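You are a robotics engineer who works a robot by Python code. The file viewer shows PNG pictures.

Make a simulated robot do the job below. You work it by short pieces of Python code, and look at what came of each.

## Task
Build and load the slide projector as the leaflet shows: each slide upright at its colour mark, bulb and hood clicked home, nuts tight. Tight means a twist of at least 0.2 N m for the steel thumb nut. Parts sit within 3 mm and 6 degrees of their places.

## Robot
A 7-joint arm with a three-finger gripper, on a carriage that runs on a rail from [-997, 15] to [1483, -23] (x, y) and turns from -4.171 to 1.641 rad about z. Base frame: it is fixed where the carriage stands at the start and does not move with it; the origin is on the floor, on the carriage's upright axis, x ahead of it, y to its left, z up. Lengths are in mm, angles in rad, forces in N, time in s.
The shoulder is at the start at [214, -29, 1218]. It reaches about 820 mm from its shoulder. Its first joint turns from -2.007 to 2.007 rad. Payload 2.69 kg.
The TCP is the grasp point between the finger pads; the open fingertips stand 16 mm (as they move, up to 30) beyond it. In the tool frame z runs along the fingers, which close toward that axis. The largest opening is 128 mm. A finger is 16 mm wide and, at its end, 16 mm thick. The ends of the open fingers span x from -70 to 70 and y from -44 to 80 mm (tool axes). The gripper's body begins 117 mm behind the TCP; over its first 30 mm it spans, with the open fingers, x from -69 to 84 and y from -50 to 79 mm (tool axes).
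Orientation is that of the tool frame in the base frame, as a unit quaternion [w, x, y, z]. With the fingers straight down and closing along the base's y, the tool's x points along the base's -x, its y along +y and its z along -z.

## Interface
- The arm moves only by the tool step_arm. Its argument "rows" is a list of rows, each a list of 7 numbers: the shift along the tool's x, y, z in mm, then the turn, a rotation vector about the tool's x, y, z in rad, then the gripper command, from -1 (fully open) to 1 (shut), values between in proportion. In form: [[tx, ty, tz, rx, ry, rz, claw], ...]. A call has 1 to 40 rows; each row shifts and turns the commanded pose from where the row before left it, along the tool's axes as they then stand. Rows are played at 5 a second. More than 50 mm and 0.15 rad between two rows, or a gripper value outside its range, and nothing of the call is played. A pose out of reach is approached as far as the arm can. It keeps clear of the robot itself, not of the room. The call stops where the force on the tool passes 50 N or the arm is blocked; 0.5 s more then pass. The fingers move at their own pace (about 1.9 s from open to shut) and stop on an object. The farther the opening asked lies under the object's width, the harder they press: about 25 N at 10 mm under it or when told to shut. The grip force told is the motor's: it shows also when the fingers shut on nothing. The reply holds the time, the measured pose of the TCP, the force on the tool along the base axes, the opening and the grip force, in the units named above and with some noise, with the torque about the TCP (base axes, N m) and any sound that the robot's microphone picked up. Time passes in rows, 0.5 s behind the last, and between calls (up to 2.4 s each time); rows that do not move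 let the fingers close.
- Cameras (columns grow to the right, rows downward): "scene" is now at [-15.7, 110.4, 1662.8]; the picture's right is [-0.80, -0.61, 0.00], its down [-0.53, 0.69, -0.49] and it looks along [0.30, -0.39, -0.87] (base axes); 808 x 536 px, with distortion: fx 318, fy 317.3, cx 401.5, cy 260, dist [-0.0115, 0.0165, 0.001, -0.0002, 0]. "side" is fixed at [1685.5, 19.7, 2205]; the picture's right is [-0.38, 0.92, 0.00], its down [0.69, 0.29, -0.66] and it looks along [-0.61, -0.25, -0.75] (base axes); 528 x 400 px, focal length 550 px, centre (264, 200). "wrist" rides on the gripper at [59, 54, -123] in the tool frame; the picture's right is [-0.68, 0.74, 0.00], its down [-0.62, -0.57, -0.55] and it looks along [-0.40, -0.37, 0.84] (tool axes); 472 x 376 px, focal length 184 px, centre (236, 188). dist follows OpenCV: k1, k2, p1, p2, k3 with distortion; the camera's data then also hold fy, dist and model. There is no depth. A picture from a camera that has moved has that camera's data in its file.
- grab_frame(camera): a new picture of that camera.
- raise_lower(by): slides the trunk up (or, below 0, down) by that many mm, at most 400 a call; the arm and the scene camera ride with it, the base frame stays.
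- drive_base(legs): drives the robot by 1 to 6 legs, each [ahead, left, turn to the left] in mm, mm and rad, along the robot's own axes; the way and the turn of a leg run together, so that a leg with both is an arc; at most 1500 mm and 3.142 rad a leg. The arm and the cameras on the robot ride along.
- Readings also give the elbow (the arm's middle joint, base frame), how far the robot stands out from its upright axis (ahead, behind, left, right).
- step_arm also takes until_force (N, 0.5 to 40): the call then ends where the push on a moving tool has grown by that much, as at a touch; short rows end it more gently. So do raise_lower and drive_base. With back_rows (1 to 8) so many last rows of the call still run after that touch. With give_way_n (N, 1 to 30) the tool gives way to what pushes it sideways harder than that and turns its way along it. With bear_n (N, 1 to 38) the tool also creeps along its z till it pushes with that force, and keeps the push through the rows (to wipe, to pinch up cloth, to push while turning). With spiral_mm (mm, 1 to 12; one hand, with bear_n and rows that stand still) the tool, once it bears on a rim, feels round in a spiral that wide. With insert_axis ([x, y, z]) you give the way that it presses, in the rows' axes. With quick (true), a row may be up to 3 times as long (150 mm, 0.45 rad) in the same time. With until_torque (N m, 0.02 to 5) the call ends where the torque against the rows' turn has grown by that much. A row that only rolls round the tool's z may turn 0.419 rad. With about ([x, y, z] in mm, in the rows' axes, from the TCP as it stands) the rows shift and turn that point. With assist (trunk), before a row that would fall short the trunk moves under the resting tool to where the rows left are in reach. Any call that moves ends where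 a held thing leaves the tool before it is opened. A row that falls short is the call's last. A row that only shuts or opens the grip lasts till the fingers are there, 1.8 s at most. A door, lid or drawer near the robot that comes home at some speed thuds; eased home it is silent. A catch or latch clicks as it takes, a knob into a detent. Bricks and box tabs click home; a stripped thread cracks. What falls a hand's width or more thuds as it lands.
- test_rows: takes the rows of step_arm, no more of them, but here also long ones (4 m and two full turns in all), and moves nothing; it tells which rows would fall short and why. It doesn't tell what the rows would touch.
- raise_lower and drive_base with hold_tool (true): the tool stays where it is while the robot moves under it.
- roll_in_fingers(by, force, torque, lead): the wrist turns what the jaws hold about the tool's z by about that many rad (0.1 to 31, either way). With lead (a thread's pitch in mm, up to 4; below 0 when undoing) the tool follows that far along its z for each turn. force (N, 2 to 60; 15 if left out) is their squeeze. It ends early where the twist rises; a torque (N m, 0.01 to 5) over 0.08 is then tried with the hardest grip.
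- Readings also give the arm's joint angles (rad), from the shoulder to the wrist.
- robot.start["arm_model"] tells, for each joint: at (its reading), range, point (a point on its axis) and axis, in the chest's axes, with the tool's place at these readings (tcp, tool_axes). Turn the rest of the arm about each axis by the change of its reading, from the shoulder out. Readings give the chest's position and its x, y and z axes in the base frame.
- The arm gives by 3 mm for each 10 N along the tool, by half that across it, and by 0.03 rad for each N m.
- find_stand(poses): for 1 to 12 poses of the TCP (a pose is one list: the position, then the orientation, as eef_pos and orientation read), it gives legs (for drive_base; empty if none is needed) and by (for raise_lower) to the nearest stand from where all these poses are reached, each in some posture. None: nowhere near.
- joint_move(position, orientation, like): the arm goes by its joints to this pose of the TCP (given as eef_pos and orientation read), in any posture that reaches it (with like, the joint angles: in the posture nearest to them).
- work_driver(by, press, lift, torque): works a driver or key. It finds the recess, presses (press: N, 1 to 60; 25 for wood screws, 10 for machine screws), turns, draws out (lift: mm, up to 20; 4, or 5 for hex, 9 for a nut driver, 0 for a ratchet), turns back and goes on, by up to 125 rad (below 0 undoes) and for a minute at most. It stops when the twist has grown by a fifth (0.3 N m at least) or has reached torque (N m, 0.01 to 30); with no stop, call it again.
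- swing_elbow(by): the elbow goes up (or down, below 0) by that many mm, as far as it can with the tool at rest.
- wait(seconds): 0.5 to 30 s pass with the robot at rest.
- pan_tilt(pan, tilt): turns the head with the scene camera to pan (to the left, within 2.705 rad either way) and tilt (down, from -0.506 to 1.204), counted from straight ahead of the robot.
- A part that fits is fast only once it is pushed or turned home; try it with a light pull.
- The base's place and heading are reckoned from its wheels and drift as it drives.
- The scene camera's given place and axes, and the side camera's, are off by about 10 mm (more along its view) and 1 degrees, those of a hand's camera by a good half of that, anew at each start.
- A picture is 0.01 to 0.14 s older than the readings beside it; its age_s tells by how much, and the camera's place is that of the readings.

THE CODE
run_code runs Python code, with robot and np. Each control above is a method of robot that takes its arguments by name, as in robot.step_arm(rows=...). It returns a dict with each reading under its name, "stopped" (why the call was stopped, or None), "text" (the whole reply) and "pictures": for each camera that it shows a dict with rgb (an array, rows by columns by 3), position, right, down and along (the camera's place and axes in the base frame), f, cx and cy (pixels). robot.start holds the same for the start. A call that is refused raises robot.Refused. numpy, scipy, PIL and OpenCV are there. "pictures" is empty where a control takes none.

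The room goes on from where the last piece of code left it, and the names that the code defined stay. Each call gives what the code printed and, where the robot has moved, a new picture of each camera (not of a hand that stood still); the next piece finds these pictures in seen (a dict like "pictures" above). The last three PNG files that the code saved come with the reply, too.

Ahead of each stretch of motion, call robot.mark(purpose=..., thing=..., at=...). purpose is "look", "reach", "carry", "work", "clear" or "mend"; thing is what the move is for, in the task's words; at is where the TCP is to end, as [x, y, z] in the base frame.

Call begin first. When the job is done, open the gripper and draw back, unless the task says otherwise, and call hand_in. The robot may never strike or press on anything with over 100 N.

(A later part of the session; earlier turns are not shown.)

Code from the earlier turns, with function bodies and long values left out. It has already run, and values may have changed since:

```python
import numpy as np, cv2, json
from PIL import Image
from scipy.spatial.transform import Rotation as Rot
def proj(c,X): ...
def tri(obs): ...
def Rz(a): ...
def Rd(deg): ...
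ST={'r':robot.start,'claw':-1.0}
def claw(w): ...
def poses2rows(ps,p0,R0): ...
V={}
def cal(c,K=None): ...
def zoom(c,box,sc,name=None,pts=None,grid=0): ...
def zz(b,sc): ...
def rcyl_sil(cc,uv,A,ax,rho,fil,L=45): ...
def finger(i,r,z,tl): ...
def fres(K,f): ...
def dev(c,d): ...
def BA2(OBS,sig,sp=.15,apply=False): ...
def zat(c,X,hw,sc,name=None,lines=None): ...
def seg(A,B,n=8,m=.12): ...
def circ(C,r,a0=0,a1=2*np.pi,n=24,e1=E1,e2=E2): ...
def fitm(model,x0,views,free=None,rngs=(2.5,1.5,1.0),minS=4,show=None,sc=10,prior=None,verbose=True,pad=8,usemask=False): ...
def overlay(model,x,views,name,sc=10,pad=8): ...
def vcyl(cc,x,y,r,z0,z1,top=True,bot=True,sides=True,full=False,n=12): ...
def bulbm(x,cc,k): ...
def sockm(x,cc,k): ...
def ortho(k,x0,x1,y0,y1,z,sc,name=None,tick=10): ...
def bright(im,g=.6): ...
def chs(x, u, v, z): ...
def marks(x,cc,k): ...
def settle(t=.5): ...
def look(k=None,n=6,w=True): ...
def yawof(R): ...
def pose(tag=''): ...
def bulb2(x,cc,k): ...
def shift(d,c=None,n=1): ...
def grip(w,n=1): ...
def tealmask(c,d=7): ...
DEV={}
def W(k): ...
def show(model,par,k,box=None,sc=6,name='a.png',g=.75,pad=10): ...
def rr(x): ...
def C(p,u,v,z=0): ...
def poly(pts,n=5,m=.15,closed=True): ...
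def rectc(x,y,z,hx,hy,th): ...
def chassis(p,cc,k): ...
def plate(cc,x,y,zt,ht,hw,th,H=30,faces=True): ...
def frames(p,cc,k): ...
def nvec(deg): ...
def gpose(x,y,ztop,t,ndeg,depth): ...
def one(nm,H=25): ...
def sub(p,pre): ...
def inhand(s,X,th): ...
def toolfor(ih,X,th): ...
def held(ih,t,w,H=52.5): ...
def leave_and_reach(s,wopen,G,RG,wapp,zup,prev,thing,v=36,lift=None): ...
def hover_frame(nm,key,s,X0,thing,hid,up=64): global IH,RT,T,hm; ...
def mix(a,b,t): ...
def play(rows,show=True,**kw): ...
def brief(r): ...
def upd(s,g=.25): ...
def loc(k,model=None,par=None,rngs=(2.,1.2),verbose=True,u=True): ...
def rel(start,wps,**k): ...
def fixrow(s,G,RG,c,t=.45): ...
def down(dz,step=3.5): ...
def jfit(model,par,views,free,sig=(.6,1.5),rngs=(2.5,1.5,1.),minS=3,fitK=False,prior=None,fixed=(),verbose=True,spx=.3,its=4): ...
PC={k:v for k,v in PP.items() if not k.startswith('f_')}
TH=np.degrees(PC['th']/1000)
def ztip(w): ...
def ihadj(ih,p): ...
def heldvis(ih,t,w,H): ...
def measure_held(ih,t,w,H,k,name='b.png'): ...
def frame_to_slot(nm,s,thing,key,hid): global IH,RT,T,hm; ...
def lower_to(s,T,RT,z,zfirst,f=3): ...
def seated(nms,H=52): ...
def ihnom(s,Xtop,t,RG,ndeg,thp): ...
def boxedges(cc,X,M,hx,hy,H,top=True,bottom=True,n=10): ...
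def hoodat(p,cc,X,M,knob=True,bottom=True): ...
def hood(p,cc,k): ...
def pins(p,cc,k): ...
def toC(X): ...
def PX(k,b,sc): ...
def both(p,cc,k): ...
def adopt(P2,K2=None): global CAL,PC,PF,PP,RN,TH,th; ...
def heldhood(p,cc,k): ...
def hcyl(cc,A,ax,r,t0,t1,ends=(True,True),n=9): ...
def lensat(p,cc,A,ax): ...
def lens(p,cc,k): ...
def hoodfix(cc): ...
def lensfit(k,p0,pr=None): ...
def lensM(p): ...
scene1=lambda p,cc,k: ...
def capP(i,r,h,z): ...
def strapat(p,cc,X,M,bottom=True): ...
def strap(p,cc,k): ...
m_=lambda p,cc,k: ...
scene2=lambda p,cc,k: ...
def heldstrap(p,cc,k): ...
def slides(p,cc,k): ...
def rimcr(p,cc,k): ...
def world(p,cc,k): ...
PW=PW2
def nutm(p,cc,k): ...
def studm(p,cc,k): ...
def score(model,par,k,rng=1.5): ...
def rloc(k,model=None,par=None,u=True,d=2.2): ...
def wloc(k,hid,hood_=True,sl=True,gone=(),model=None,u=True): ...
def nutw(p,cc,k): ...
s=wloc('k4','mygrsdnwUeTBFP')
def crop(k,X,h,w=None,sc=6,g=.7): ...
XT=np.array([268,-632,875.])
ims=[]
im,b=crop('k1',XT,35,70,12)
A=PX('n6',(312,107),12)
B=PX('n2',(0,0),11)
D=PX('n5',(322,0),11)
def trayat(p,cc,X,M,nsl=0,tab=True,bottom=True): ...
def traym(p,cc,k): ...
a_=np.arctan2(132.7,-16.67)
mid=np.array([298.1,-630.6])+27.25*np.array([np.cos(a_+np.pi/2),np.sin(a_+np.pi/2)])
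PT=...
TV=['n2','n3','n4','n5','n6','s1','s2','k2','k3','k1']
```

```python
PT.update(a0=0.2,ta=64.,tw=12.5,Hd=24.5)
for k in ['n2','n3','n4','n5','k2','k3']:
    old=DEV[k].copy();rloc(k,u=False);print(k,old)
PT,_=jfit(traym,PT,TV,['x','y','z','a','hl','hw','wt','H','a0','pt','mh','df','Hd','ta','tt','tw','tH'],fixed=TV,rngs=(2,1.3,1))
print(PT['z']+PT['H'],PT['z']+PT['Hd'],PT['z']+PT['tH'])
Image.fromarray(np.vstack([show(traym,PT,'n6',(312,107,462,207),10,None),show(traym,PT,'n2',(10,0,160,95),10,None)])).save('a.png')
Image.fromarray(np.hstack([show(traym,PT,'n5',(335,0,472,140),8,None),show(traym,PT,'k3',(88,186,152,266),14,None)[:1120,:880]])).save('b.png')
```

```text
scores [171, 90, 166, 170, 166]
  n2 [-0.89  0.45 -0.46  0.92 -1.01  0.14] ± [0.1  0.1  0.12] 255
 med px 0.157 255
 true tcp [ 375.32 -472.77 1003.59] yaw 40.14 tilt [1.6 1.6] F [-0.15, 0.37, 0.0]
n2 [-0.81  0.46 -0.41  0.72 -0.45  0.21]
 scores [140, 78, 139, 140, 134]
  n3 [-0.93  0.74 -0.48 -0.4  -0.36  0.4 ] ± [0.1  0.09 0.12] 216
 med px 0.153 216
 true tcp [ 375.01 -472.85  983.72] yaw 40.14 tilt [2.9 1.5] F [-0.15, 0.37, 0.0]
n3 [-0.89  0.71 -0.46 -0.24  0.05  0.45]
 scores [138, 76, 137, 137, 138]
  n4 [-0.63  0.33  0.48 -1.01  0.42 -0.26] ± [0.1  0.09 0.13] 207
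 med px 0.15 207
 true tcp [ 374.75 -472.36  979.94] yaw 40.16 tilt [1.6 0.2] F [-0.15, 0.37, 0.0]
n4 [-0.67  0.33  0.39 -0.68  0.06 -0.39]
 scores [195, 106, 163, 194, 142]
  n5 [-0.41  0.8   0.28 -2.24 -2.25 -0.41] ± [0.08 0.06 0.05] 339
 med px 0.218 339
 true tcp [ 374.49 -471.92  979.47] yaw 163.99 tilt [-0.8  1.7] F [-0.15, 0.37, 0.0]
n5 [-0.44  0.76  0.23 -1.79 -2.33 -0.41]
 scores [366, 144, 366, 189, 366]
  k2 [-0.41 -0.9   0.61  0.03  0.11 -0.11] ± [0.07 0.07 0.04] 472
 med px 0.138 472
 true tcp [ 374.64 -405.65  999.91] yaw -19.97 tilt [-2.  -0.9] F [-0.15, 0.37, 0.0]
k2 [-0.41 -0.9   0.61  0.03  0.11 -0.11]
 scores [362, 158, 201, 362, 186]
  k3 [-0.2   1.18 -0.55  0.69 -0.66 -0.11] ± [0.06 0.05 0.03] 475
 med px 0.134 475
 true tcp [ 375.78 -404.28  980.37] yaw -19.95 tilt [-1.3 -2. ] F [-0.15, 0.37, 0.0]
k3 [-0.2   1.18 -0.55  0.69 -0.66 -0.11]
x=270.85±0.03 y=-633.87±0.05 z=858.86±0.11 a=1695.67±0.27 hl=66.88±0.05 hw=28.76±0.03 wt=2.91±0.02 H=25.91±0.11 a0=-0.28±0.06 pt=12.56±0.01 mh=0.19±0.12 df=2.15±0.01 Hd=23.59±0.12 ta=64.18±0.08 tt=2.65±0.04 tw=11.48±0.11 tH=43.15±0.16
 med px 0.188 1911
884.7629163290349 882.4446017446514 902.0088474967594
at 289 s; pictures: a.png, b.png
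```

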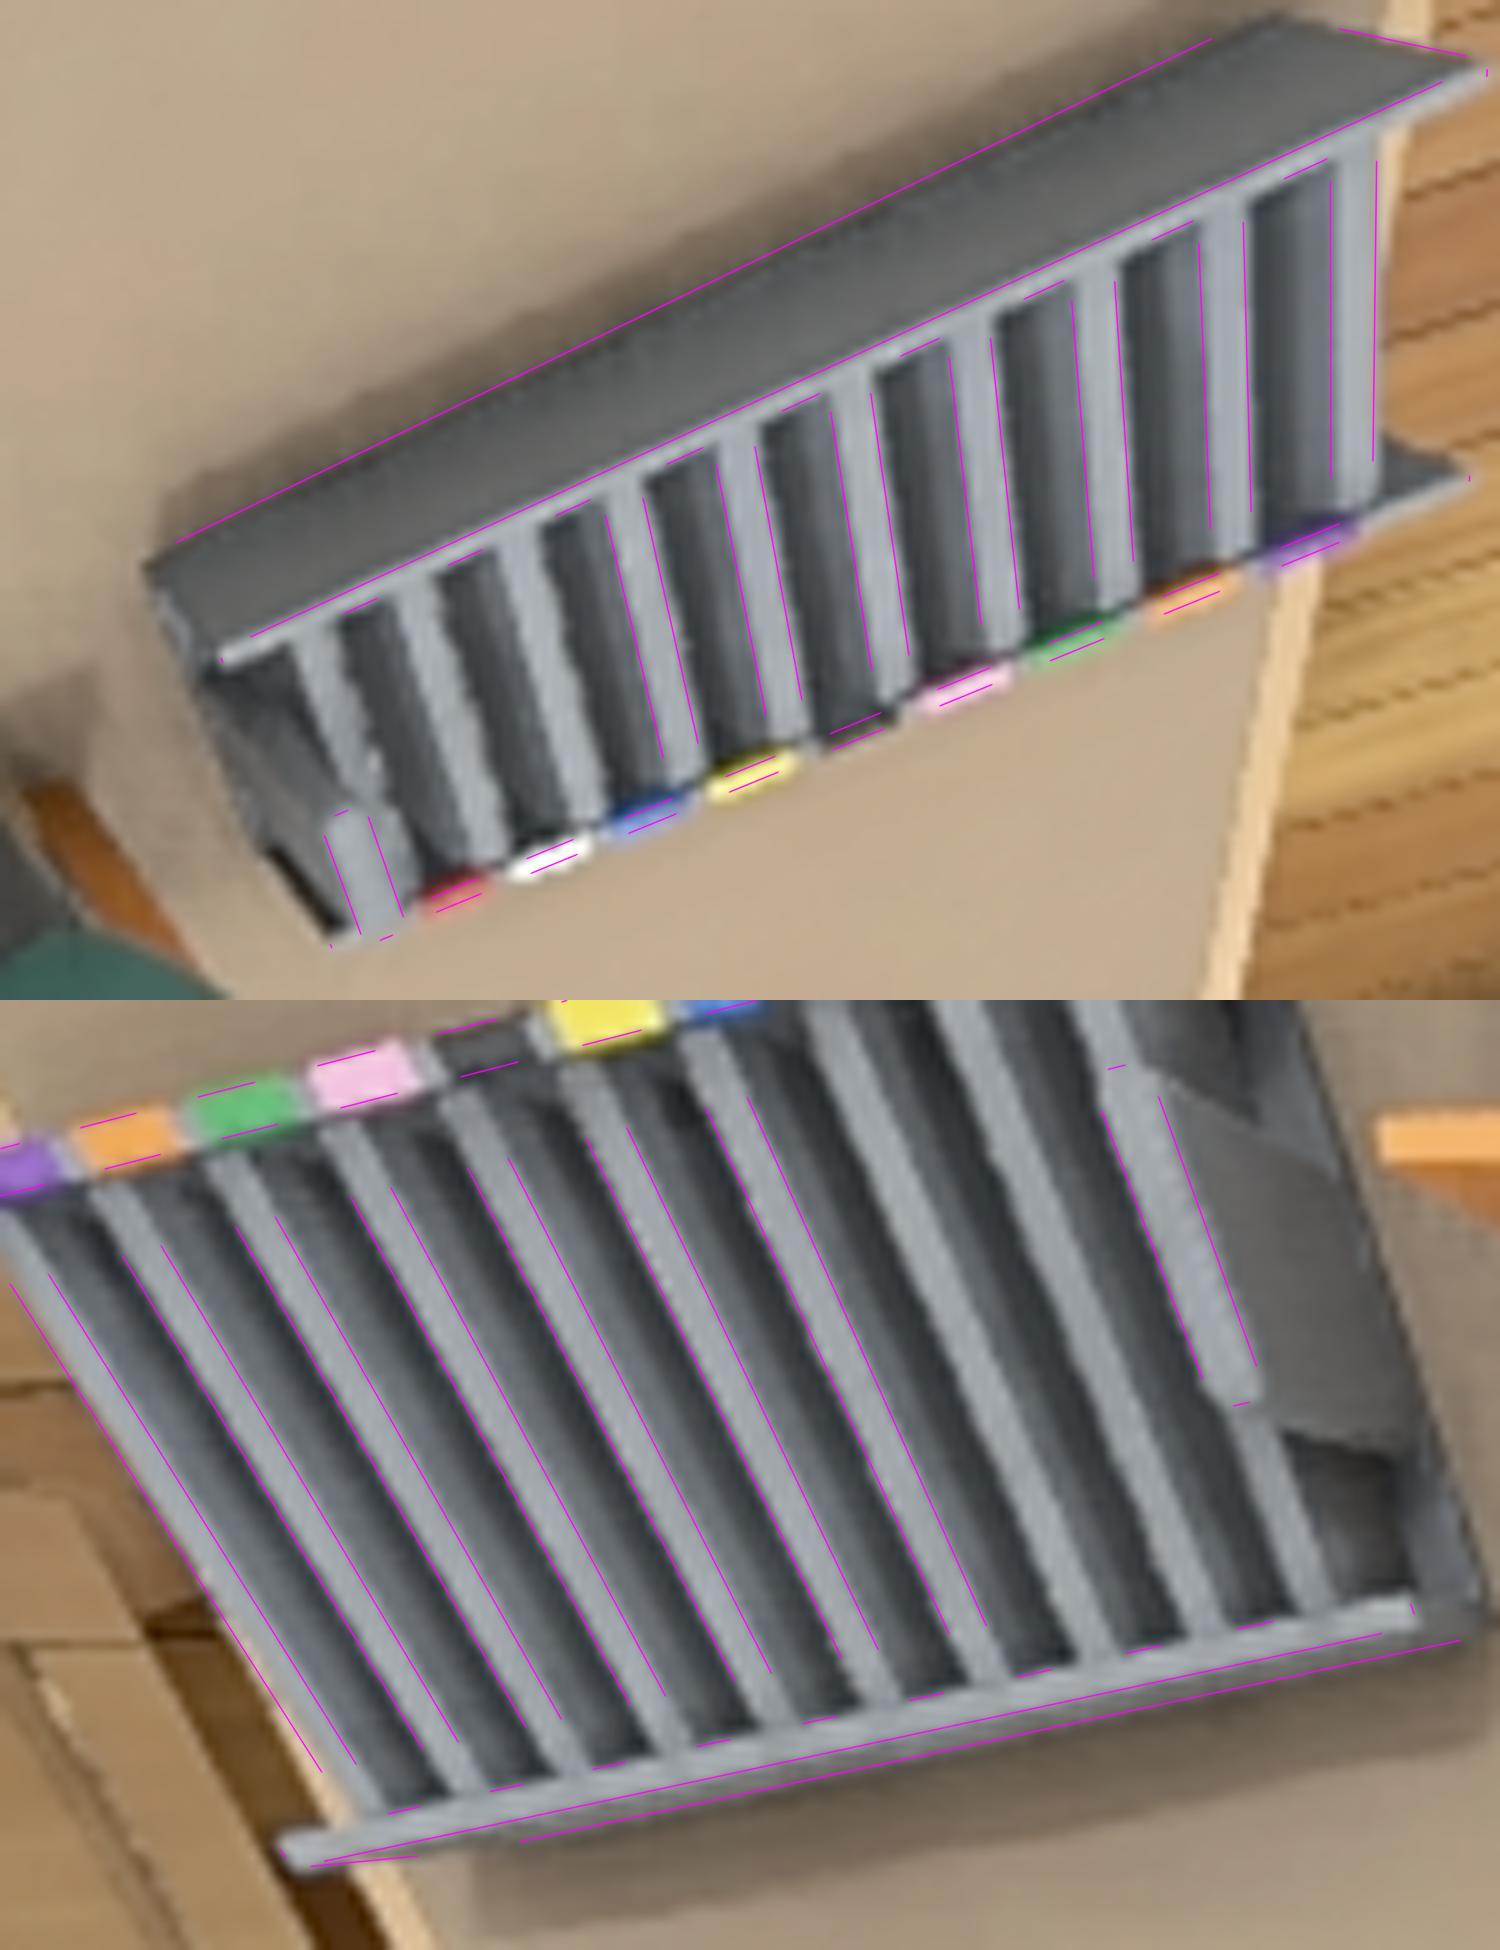

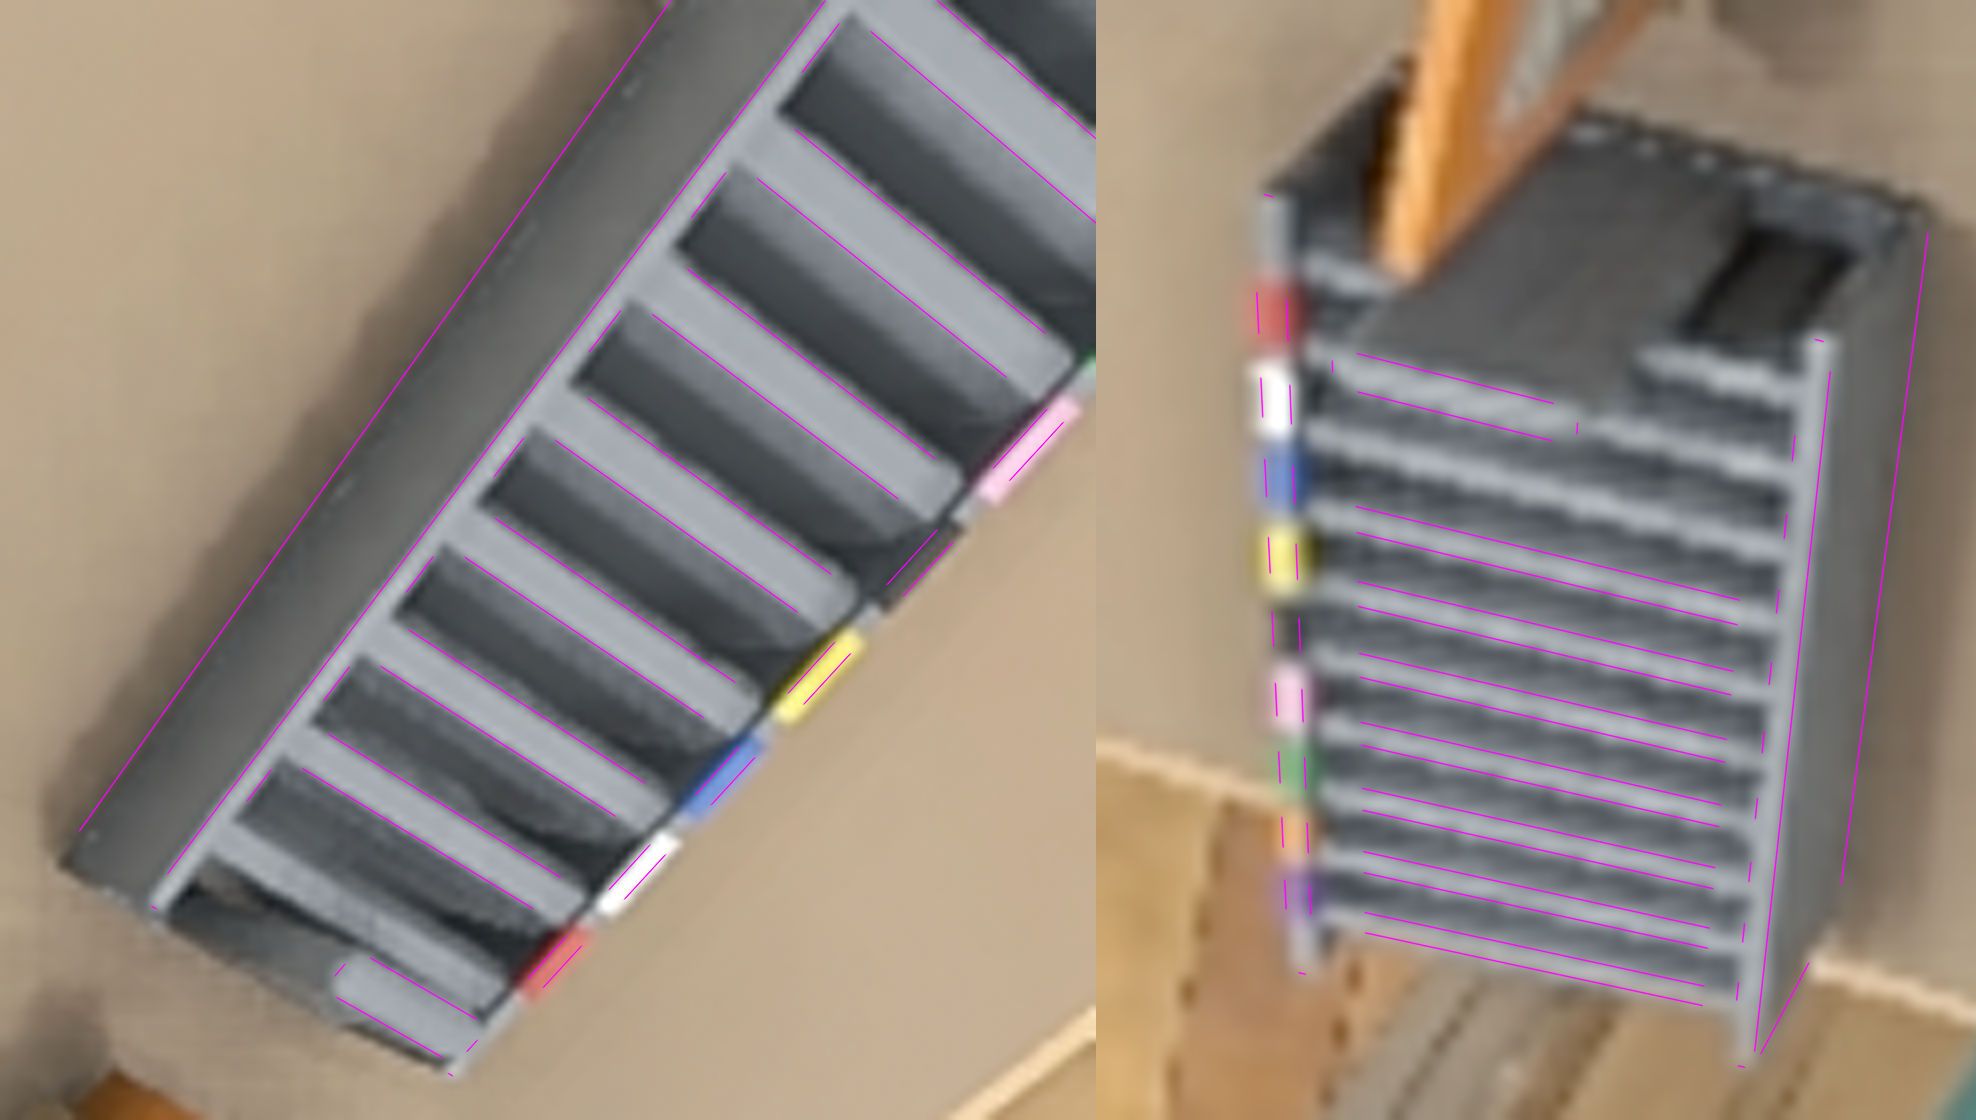

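```python
for j in robot.start['arm_model']['joints'] if 'joints' in robot.start['arm_model'] else []: print(j)
print(robot.start['arm_model'].keys())
RC=C(PC,PC['Ru'],PC['Rv'],0);print(RC,TH)
def testpath(wps):
    p,R=s;rows=[]
    for q,y0,y1 in wps:
        n=max(1,int(np.ceil(abs(y1-y0)/80)))
        p0=p.copy()
        for i in range(1,n+1):
            Q=Rd(y0+(y1-y0)*i/n);qq=p0+(np.array(q)-p0)*i/n
            rows+=poses2rows([(qq,Q,0.)],p,R);p,R=qq,Q
    t=robot.test_rows(rows=rows);print(len(rows),t['text'][:700])
y0=-211.8
testpath([([375.6,-403.8,1020],y0,y0),([283,-632,990],y0,-143),([283,-632,896],-143,-143),([283,-632,1020],-143,-143),([437,-341,1020],-143,-241),([437,-341,926],-241,-241),([437,-341,1000],-241,-241),([174,-427,1000],-241,-211),([174,-427,927],-211,-211),([174,-427,1020],-211,-211),([485,-330,1020],-211,-211),([485,-330,960],-211,-211)])
print(robot.find_stand(poses=[[*q,*np.roll(Rot.from_matrix(Rd(y)).as_quat(),1)] for q,y in [([283,-632,896],-143),([437,-341,926],-241),([437,-341,1020],-241),([485,-330,960],-211),([485,-330,1020],-211),([174,-522,927],-211),([174,-332,927],-211)]])['text'])
```

```text
dict_keys(['at', 'range', 'point', 'axis', 'slides', 'tcp', 'tool_axes'])
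[ 437.33 -329.07  888.85] -0.9512085178913431
13 every row is in reach
legs: [[-126.7, -219.7, 0.0]]
by: 0.0
at 289 s; pictures: scene, wrist, side
```

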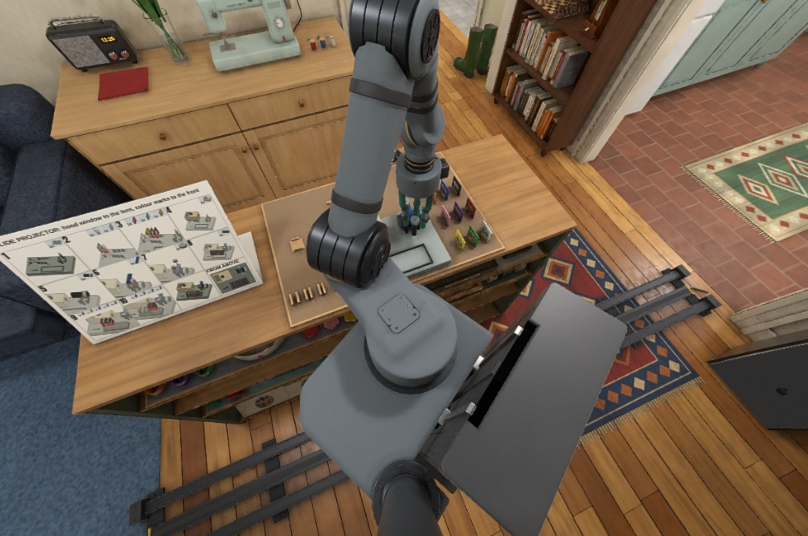

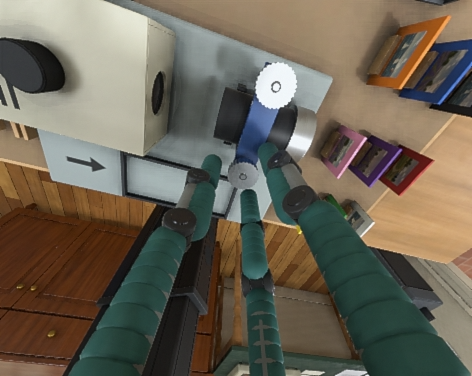

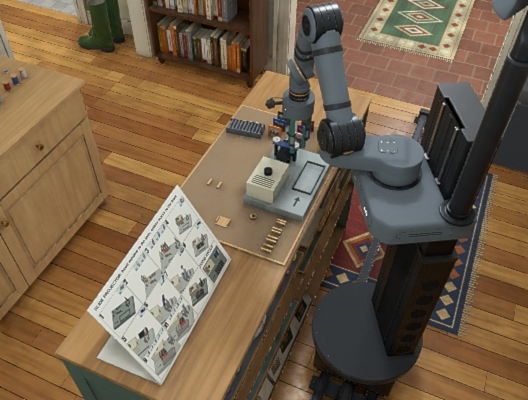

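```python
AM=robot.start['arm_model']
for k in AM: print(k,AM[k])
print({k:ST['r'][k] for k in ('joint angles','elbow','chest position','chest axes','robot x, y, heading','trunk travel left (down, up)')})
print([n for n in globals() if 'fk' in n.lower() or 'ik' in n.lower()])
```

```text
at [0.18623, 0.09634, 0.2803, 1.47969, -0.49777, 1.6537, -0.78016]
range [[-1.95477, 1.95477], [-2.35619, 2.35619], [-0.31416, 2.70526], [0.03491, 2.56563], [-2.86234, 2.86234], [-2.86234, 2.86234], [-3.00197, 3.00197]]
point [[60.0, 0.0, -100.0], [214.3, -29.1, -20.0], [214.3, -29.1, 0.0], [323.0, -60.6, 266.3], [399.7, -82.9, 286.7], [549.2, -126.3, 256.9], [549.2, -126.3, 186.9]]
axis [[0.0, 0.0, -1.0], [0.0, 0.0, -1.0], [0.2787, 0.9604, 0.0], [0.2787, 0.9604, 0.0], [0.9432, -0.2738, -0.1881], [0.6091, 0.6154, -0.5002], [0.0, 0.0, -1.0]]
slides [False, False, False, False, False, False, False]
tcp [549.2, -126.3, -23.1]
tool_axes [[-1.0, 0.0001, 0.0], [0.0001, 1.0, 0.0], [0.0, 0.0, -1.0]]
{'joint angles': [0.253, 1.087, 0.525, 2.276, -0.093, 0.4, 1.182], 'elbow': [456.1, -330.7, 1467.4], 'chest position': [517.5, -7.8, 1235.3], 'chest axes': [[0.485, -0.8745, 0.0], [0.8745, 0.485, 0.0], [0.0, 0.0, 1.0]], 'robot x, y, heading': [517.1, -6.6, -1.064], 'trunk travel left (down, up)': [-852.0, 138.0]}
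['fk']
at 289 s; pictures: none, as the robot has not moved
```

```python
from scipy.optimize import least_squares
AT=np.array(AM['at']);RNG=np.array(AM['range']);APT=np.array(AM['point']);AAX=np.array(AM['axis']);AAX=AAX/np.linalg.norm(AAX,axis=1)[:,None]
def fk2(q,chest=None):
    R=np.eye(3);t=np.zeros(3);pts=[]
    for i in range(7):
        pts.append(R@APT[i]+t)
        Ri=Rot.from_rotvec(AAX[i]*(q[i]-AT[i])).as_matrix();t=t+R@(APT[i]-Ri@APT[i]);R=R@Ri
    cp,cR=chest or (np.array(ST['r']['chest position']),np.array(ST['r']['chest axes']).T)
    return cp+cR@(R@np.array(AM['tcp'])+t),cR@R@np.array(AM['tool_axes']).T,np.array([cp+cR@p for p in pts])
p,R,pts=fk2(ST['r']['joint angles']);print(p,yawof(R));print(pts)
def ikj1(P,yaw,j1,chest=None):
    best=None
    for j2 in (-1.2,0,1.2):
        q0=np.array([j2,.5,2.2,-.1,.4,0.])
        def f(x):
            p,R,_=fk2([j1,*x],chest);return np.r_[p-P,R[:2,2]*300,0.01*x[5]]
        o=least_squares(f,q0,bounds=(RNG[1:,0],RNG[1:,1]))
        if best is None or o.cost<best.cost:best=o
    return best.cost,best.x
for P in ([437,-341,926],[437,-341,1020],[485,-330,960],[485,-330,1015],[385,-328,1015],[176,-332,927],[174,-522,927]):
    print(P)
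    for j1 in (-1.5,-1,-.5,0,.5,1,1.5,1.9):
        c_,x=ikj1(np.array(P,float),0,j1)
        if c_<1: print('   j1',j1,x[:5].round(2))
```

```text
[ 376.36 -403.62  978.25] 148.30022397438137
[[ 546.6   -60.27 1135.3 ]
 [ 585.93 -212.28 1215.3 ]
 [ 585.93 -212.28 1235.3 ]
 [ 456.92 -329.5  1466.25]
 [ 413.98 -368.44 1407.63]
 [ 374.77 -404.03 1258.24]
 [ 375.16 -403.92 1188.24]]
[437, -341, 926]
   j1 -1 [ 2.28  0.86  1.8  -0.14  0.56]
   j1 -0.5 [ 1.9   0.74  2.15 -0.07  0.29]
   j1 0 [ 1.42  0.66  2.5   0.01 -0.03]
   j1 1.9 [-1.57  0.68  2.4  -0.02  0.07]
[437, -341, 1020]
   j1 -1 [ 2.28  0.62  1.78 -0.23  0.86]
   j1 -0.5 [ 1.9   0.45  2.12 -0.17  0.66]
   j1 0 [ 1.42  0.28  2.47 -0.12  0.46]
   j1 1.9 [-1.57  0.33  2.37 -0.13  0.51]
[485, -330, 960]
   j1 -1 [ 2.21  0.68  2.02 -0.13  0.51]
   j1 -0.5 [ 1.81  0.56  2.36 -0.06  0.26]
   j1 1.9 [-1.76  0.55  2.4  -0.06  0.22]
[485, -330, 1015]
   j1 -1 [ 2.21  0.53  1.99 -0.18  0.72]
   j1 -0.5 [ 1.81  0.37  2.33 -0.13  0.52]
   j1 1.9 [-1.76  0.35  2.37 -0.12  0.49]
[385, -328, 1015]
   j1 -0.5 [ 2.02  0.55  1.95 -0.19  0.74]
   j1 0 [ 1.58  0.38  2.32 -0.13  0.52]
   j1 1.9 [-1.36  0.31  2.45 -0.11  0.44]
[176, -332, 927]
   j1 0 [ 1.79  1.09  1.22 -0.26  0.97]
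   j1 0.5 [ 1.28  0.88  1.75 -0.15  0.6 ]
   j1 1 [ 0.65  0.76  2.09 -0.09  0.34]
   j1 1.5 [-0.08  0.73  2.19 -0.06  0.26]
   j1 1.9 [-0.67  0.76  2.08 -0.09  0.35]
[174, -522, 927]
   j1 0.5 [ 0.89  1.15  1.08 -0.29  1.07]
   j1 1 [ 0.25  1.    1.43 -0.22  0.83]
   j1 1.5 [-0.42  1.02  1.38 -0.23  0.86]
   j1 1.9 [-0.93  1.16  1.05 -0.3   1.09]
at 289 s; pictures: none, as the robot has not moved
```

```python
def P7(q,y): return [*map(float,q),*np.roll(Rot.from_matrix(Rd(y)).as_quat(),1).tolist()]
for q,y in [([283,-632,896],-143),([437,-341,926],-241),([437,-341,1020],-241),([485,-330,960],-211),([485,-330,1020],-211),([485,-330,1020],-31),([435,-330,1020],-211),([385,-330,1020],-211),([174,-522,927],-211),([174,-332,927],-211)]:
    print(q,y,robot.find_stand(poses=[P7(q,y)])['text'].replace('\n',' '))
testpath([([375.6,-403.8,1020],y0,y0),([174,-427,1020],-211,-211),([485,-330,1020],-211,-211),([485,-330,960],-211,-211),([485,-330,1020],-211,-211),([176,-332,1020],-211,-211),([176,-332,927],-211,-211),([176,-332,1020],-211,-211),([473,-330,1020],-211,-211),([473,-330,960],-211,-211),([473,-330,1020],-211,-211),([215,-522,1020],-211,-211),([215,-522,927],-211,-211),([215,-522,1020],-211,-211),([460,-330,1020],-211,-211),([460,-330,960],-211,-211)])
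```

```text
[283, -632, 896] -143 legs: [[-108.1, -187.3, 0.0]] by: 0.0
[437, -341, 926] -241 legs: [] by: 0.0
[437, -341, 1020] -241 legs: [] by: 0.0
[485, -330, 960] -211 legs: [[7.8, 14.2, 0.0]] by: 0.0
[485, -330, 1020] -211 legs: [] by: 0.0
[485, -330, 1020] -31 legs: [] by: 0.0
[435, -330, 1020] -211 legs: [] by: 0.0
[385, -330, 1020] -211 legs: [] by: 0.0
[174, -522, 927] -211 legs: [[-61.9, -107.0, 0.0]] by: 0.0
[174, -332, 927] -211 legs: [] by: 0.0
16 every row is in reach
at 289 s; pictures: scene, wrist, side
```

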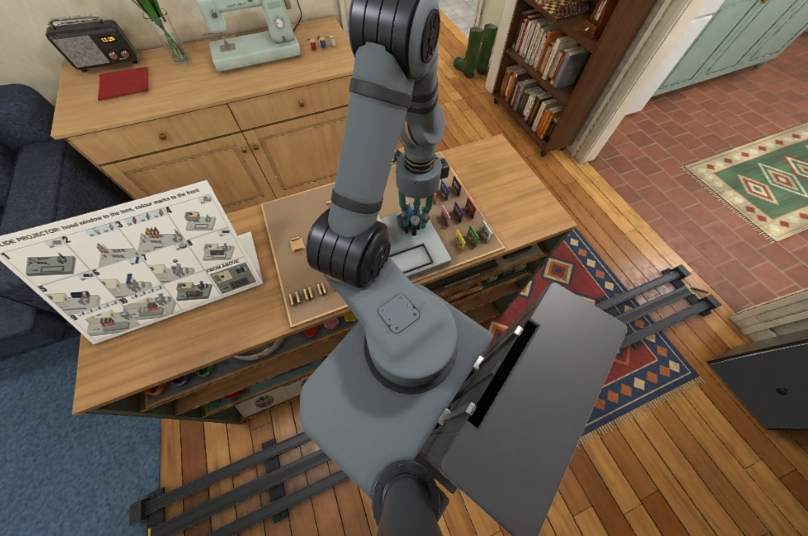

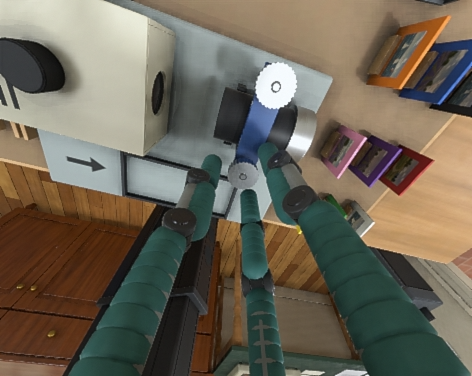

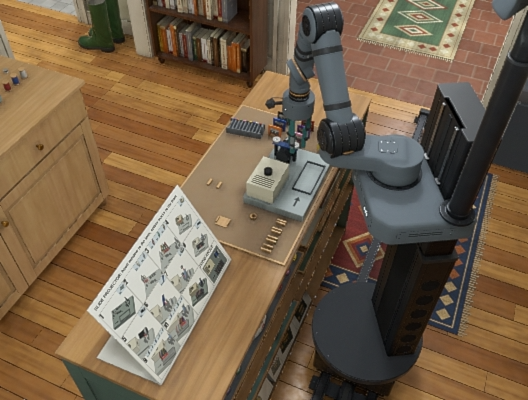

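```python
aT=np.degrees(PT['a']/1000);nd=aT+90;yT=nd+30-360
GT,wT=gpose(PT['x'],PT['y'],PT['z']+26,57.5,nd,14.5);print(GT,wT,yT,ztip(82),ztip(96))
RGT=Rd(yT)
robot.mark(purpose='clear',thing='second steel thumb nut',at=[375.6,-403.8,1012])
rows=rel(s,[([375.6,-403.8,1016],Rd(-210),claw(42)),([330,-540,1012],Rd(-178),claw(80)),([GT[0],GT[1],965],RGT,claw(96)),([GT[0],GT[1],917],RGT,claw(96))],v=34,blend=25)
print(len(rows),robot.test_rows(rows=rows)['text'][:200])
robot.mark(purpose='reach',thing='tray',at=[GT[0],GT[1],917])
r=play(rows)
c=look('t1');zoom(c,(0,0,472,376),3,'a.png')
TRV={}
def world2(p,cc,k):
    out=world(p,cc,k)
    if k in TRV:
        t=TRV[k];out+=trayat(PT,cc,np.array([p[t+'x'],p[t+'y'],p[t+'z']]),Rz(p[t+'a']/1000),nsl=NSL.get(k,0),bottom=(t=='t0'))
    return out
NSL={}
for n_ in 'xyza': PW['t0'+n_]=PT[n_]
TRV['t1']='t0'
s=wloc('t1','mygrsdnwUeTBFPRa',hood_=False,model=world2)
show(world2,PW,'t1',(0,0,472,376),4,'b.png');
```

```text
[ 283.01 -632.35  897.24] 82.0 -142.84546802270415 26.88800839958683 24.29572769783244
15 every row is in reach
{'time': 292.4, 'eef_pos': [284.9, -632.5, 917.0], 'force': [0.7, 0.6, -0.2], 'ft_torque': [0.0, 0.02, -0.01], 'grip_width': 95.0, 'grip_force': 0.0} j [0.695, 0.316, 1.154, 1.11, -0.279, 1.025, 0.143]
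  > joints allow a turn about the tool's z of: [3.142, -3.316]
 scores [219, 196, 164, 213, 117]
  t1 [ 0.05  0.37 -0.31  1.44 -0.26 -0.16] ± [0.07 0.04 0.1 ] 377
 med px 0.188 377
 true tcp [ 283.52 -633.21  917.09] yaw -142.82 tilt [-6.1  0.8] F [-0.06, 0.27, -0.33]
 true-cmd [ 0.51 -0.86  0.09] [0.8 6.1 0.5]
at 293 s; pictures: scene, wrist, side, a.png, b.png
```

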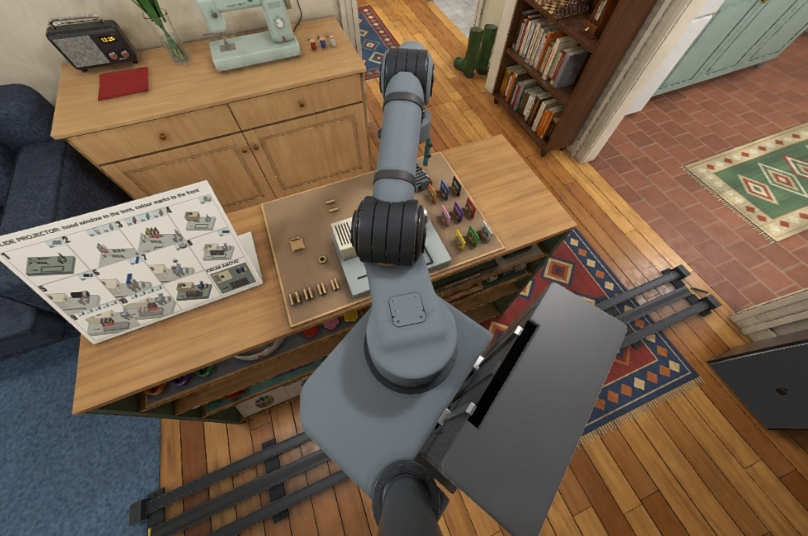

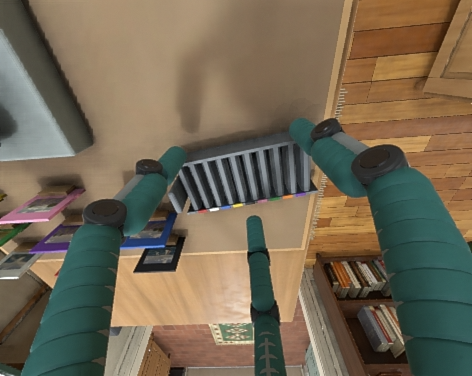

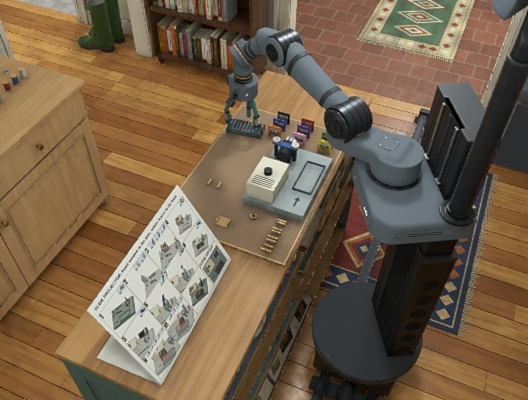

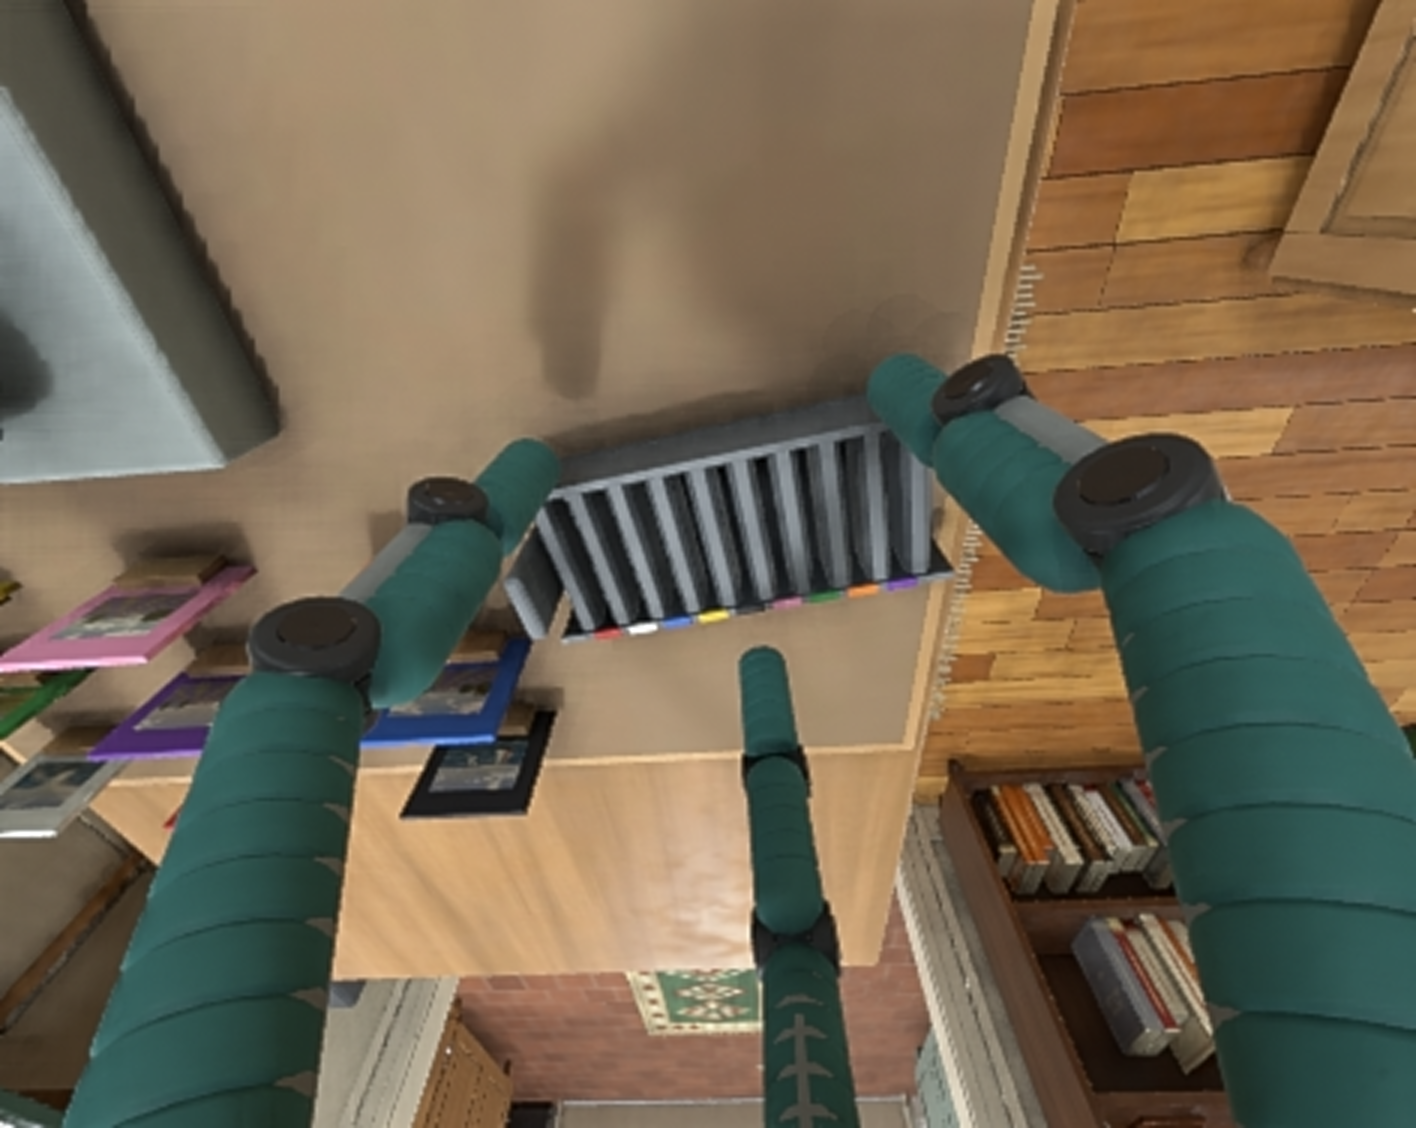

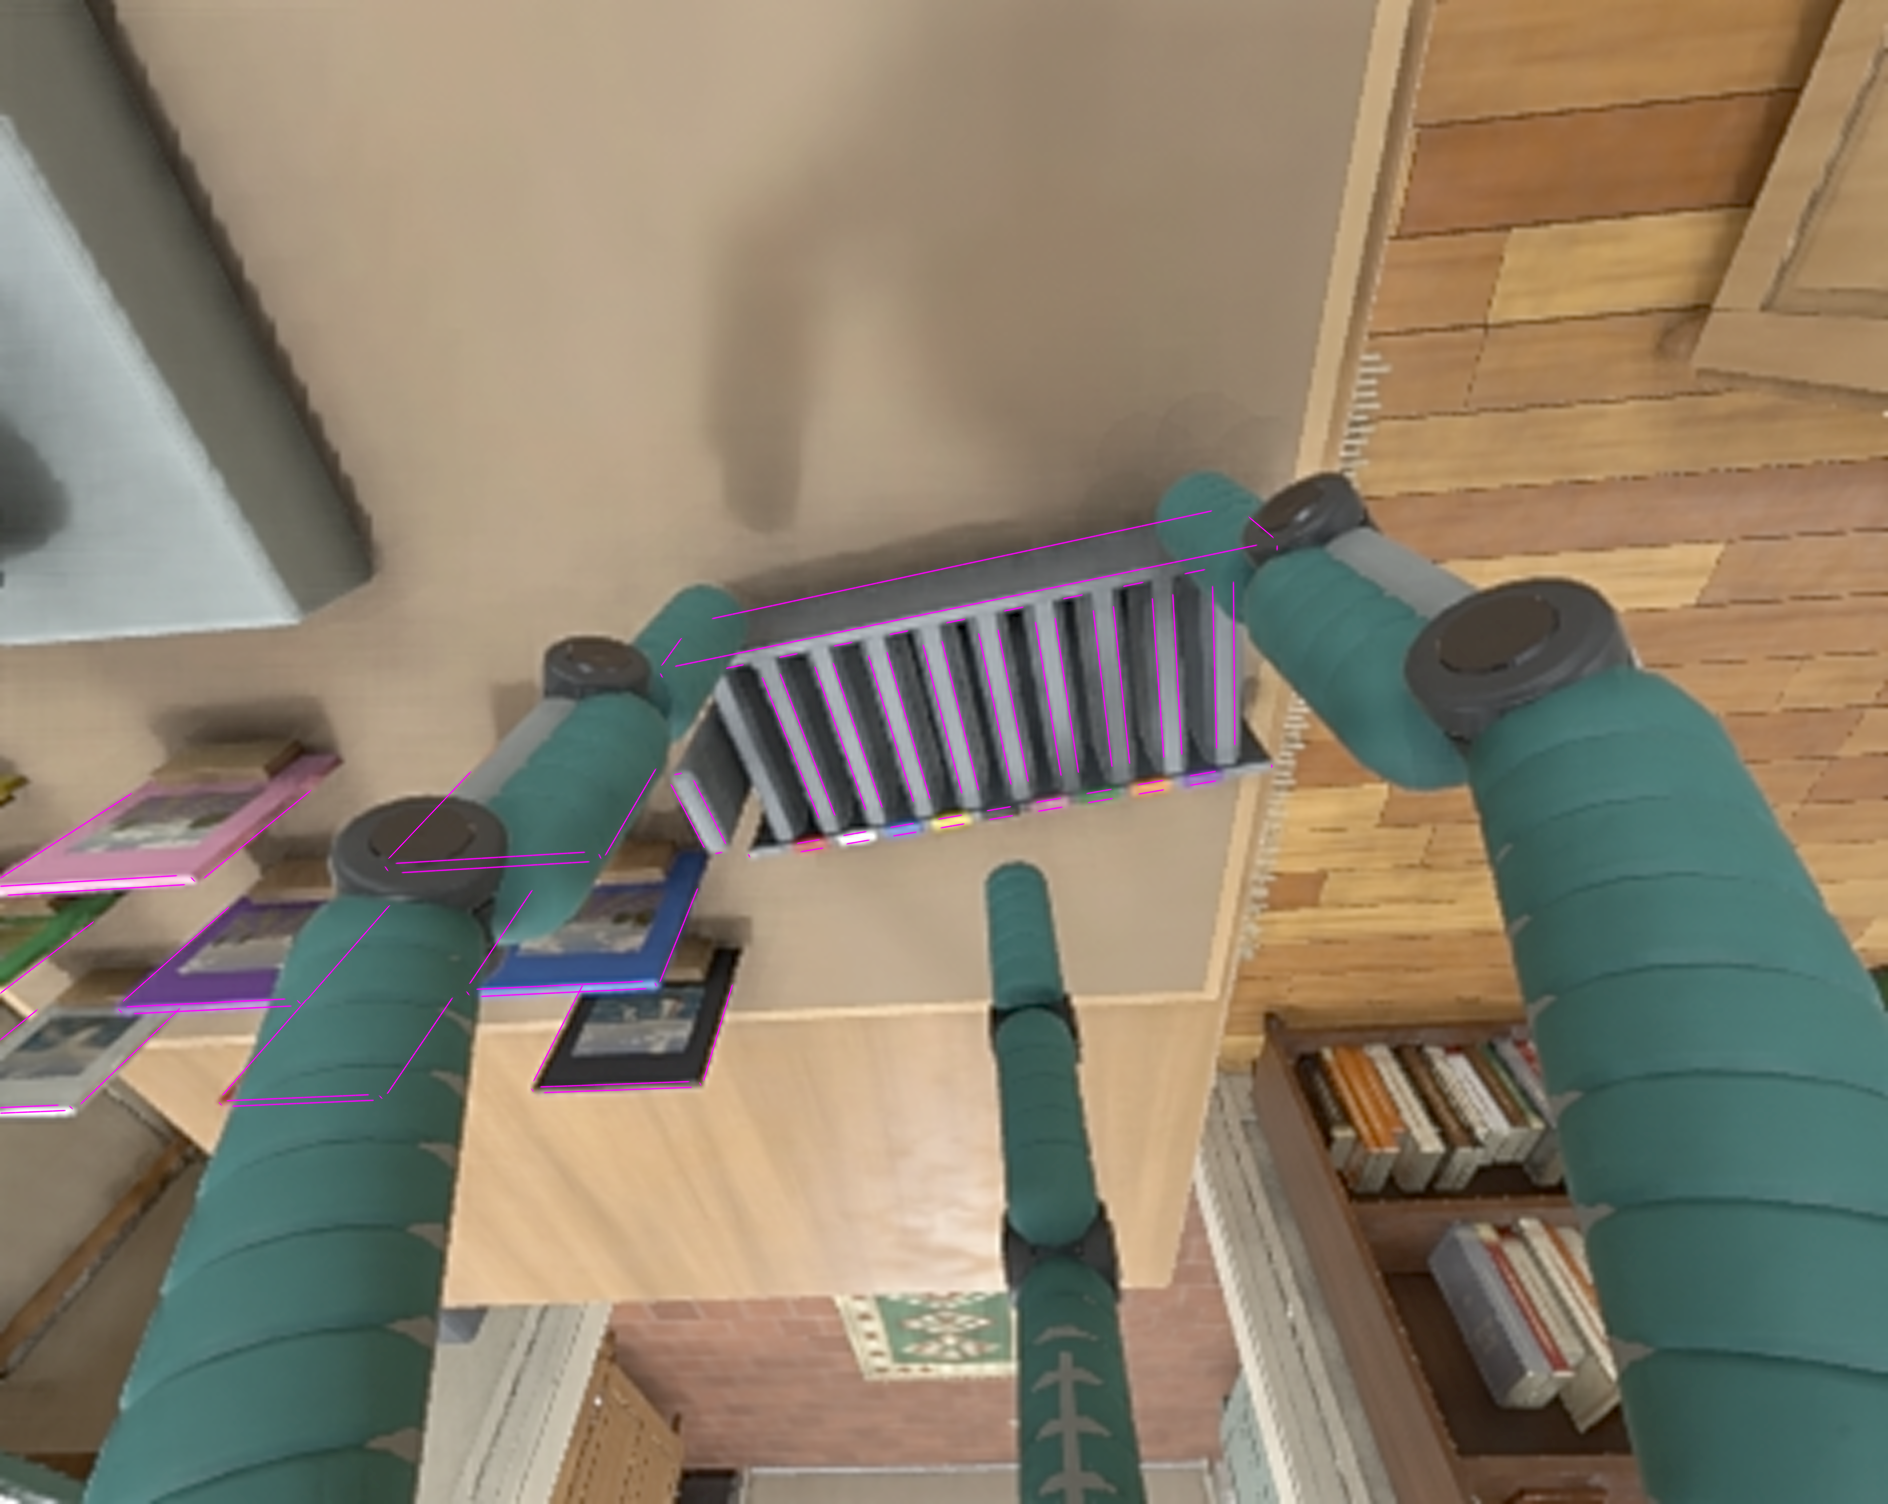

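```python
robot.mark(purpose='reach',thing='tray',at=GT.tolist())
rows=fixrow(s,[GT[0],GT[1],910],RGT,claw(94),.75)
rows+=[[0,0,8,0,0,0,claw(92)],[0,0,3.7,0,0,0,claw(90)],[0,0,1.1,0,0,0,claw(89)]]
r=play(rows+grip(84)+grip(70,2))
c=look('t2');TRV['t2']='t0'
s=wloc('t2','mygrsdnwUeTBFPRa',hood_=False,model=world2)
q,_=jfit(traym,PT,['t2'],['x','y','a'],fixed=['t2'],rngs=(1.5,1))
show(world2,PW,'t2',(0,60,472,300),4,'b.png');
```

```text
{'time': 295.4, 'eef_pos': [283.5, -632.1, 898.0], 'force': [0.1, -0.3, 1.0], 'ft_torque': [0.03, -0.01, 0.02], 'grip_width': 80.3, 'grip_force': 25.0} j [0.698, 0.319, 1.201, 1.098, -0.257, 0.986, 0.141]
  > mean force: [-0.14, -0.02, 0.46]
  > joints allow a turn about the tool's z of: [3.142, -3.316]
 scores [213, 131, 202, 96, 126]
  t2 [-0.47 -0.58 -0.02  0.02  1.36 -0.54] ± [0.07 0.03 0.1 ] 339
 med px 0.187 339
 true tcp [ 282.64 -632.02  897.32] yaw -142.82 tilt [ 1.7 -1.8] F [-0.07, 0.35, 0.52]
 true-cmd [-0.15 -0.15  0.17] [-1.3  1.7  0.7]
x=270.85±0.04 y=-633.86±0.03 a=1695.68±1.17
 med px 0.178 210
at 296 s; pictures: scene, wrist, side, b.png
```

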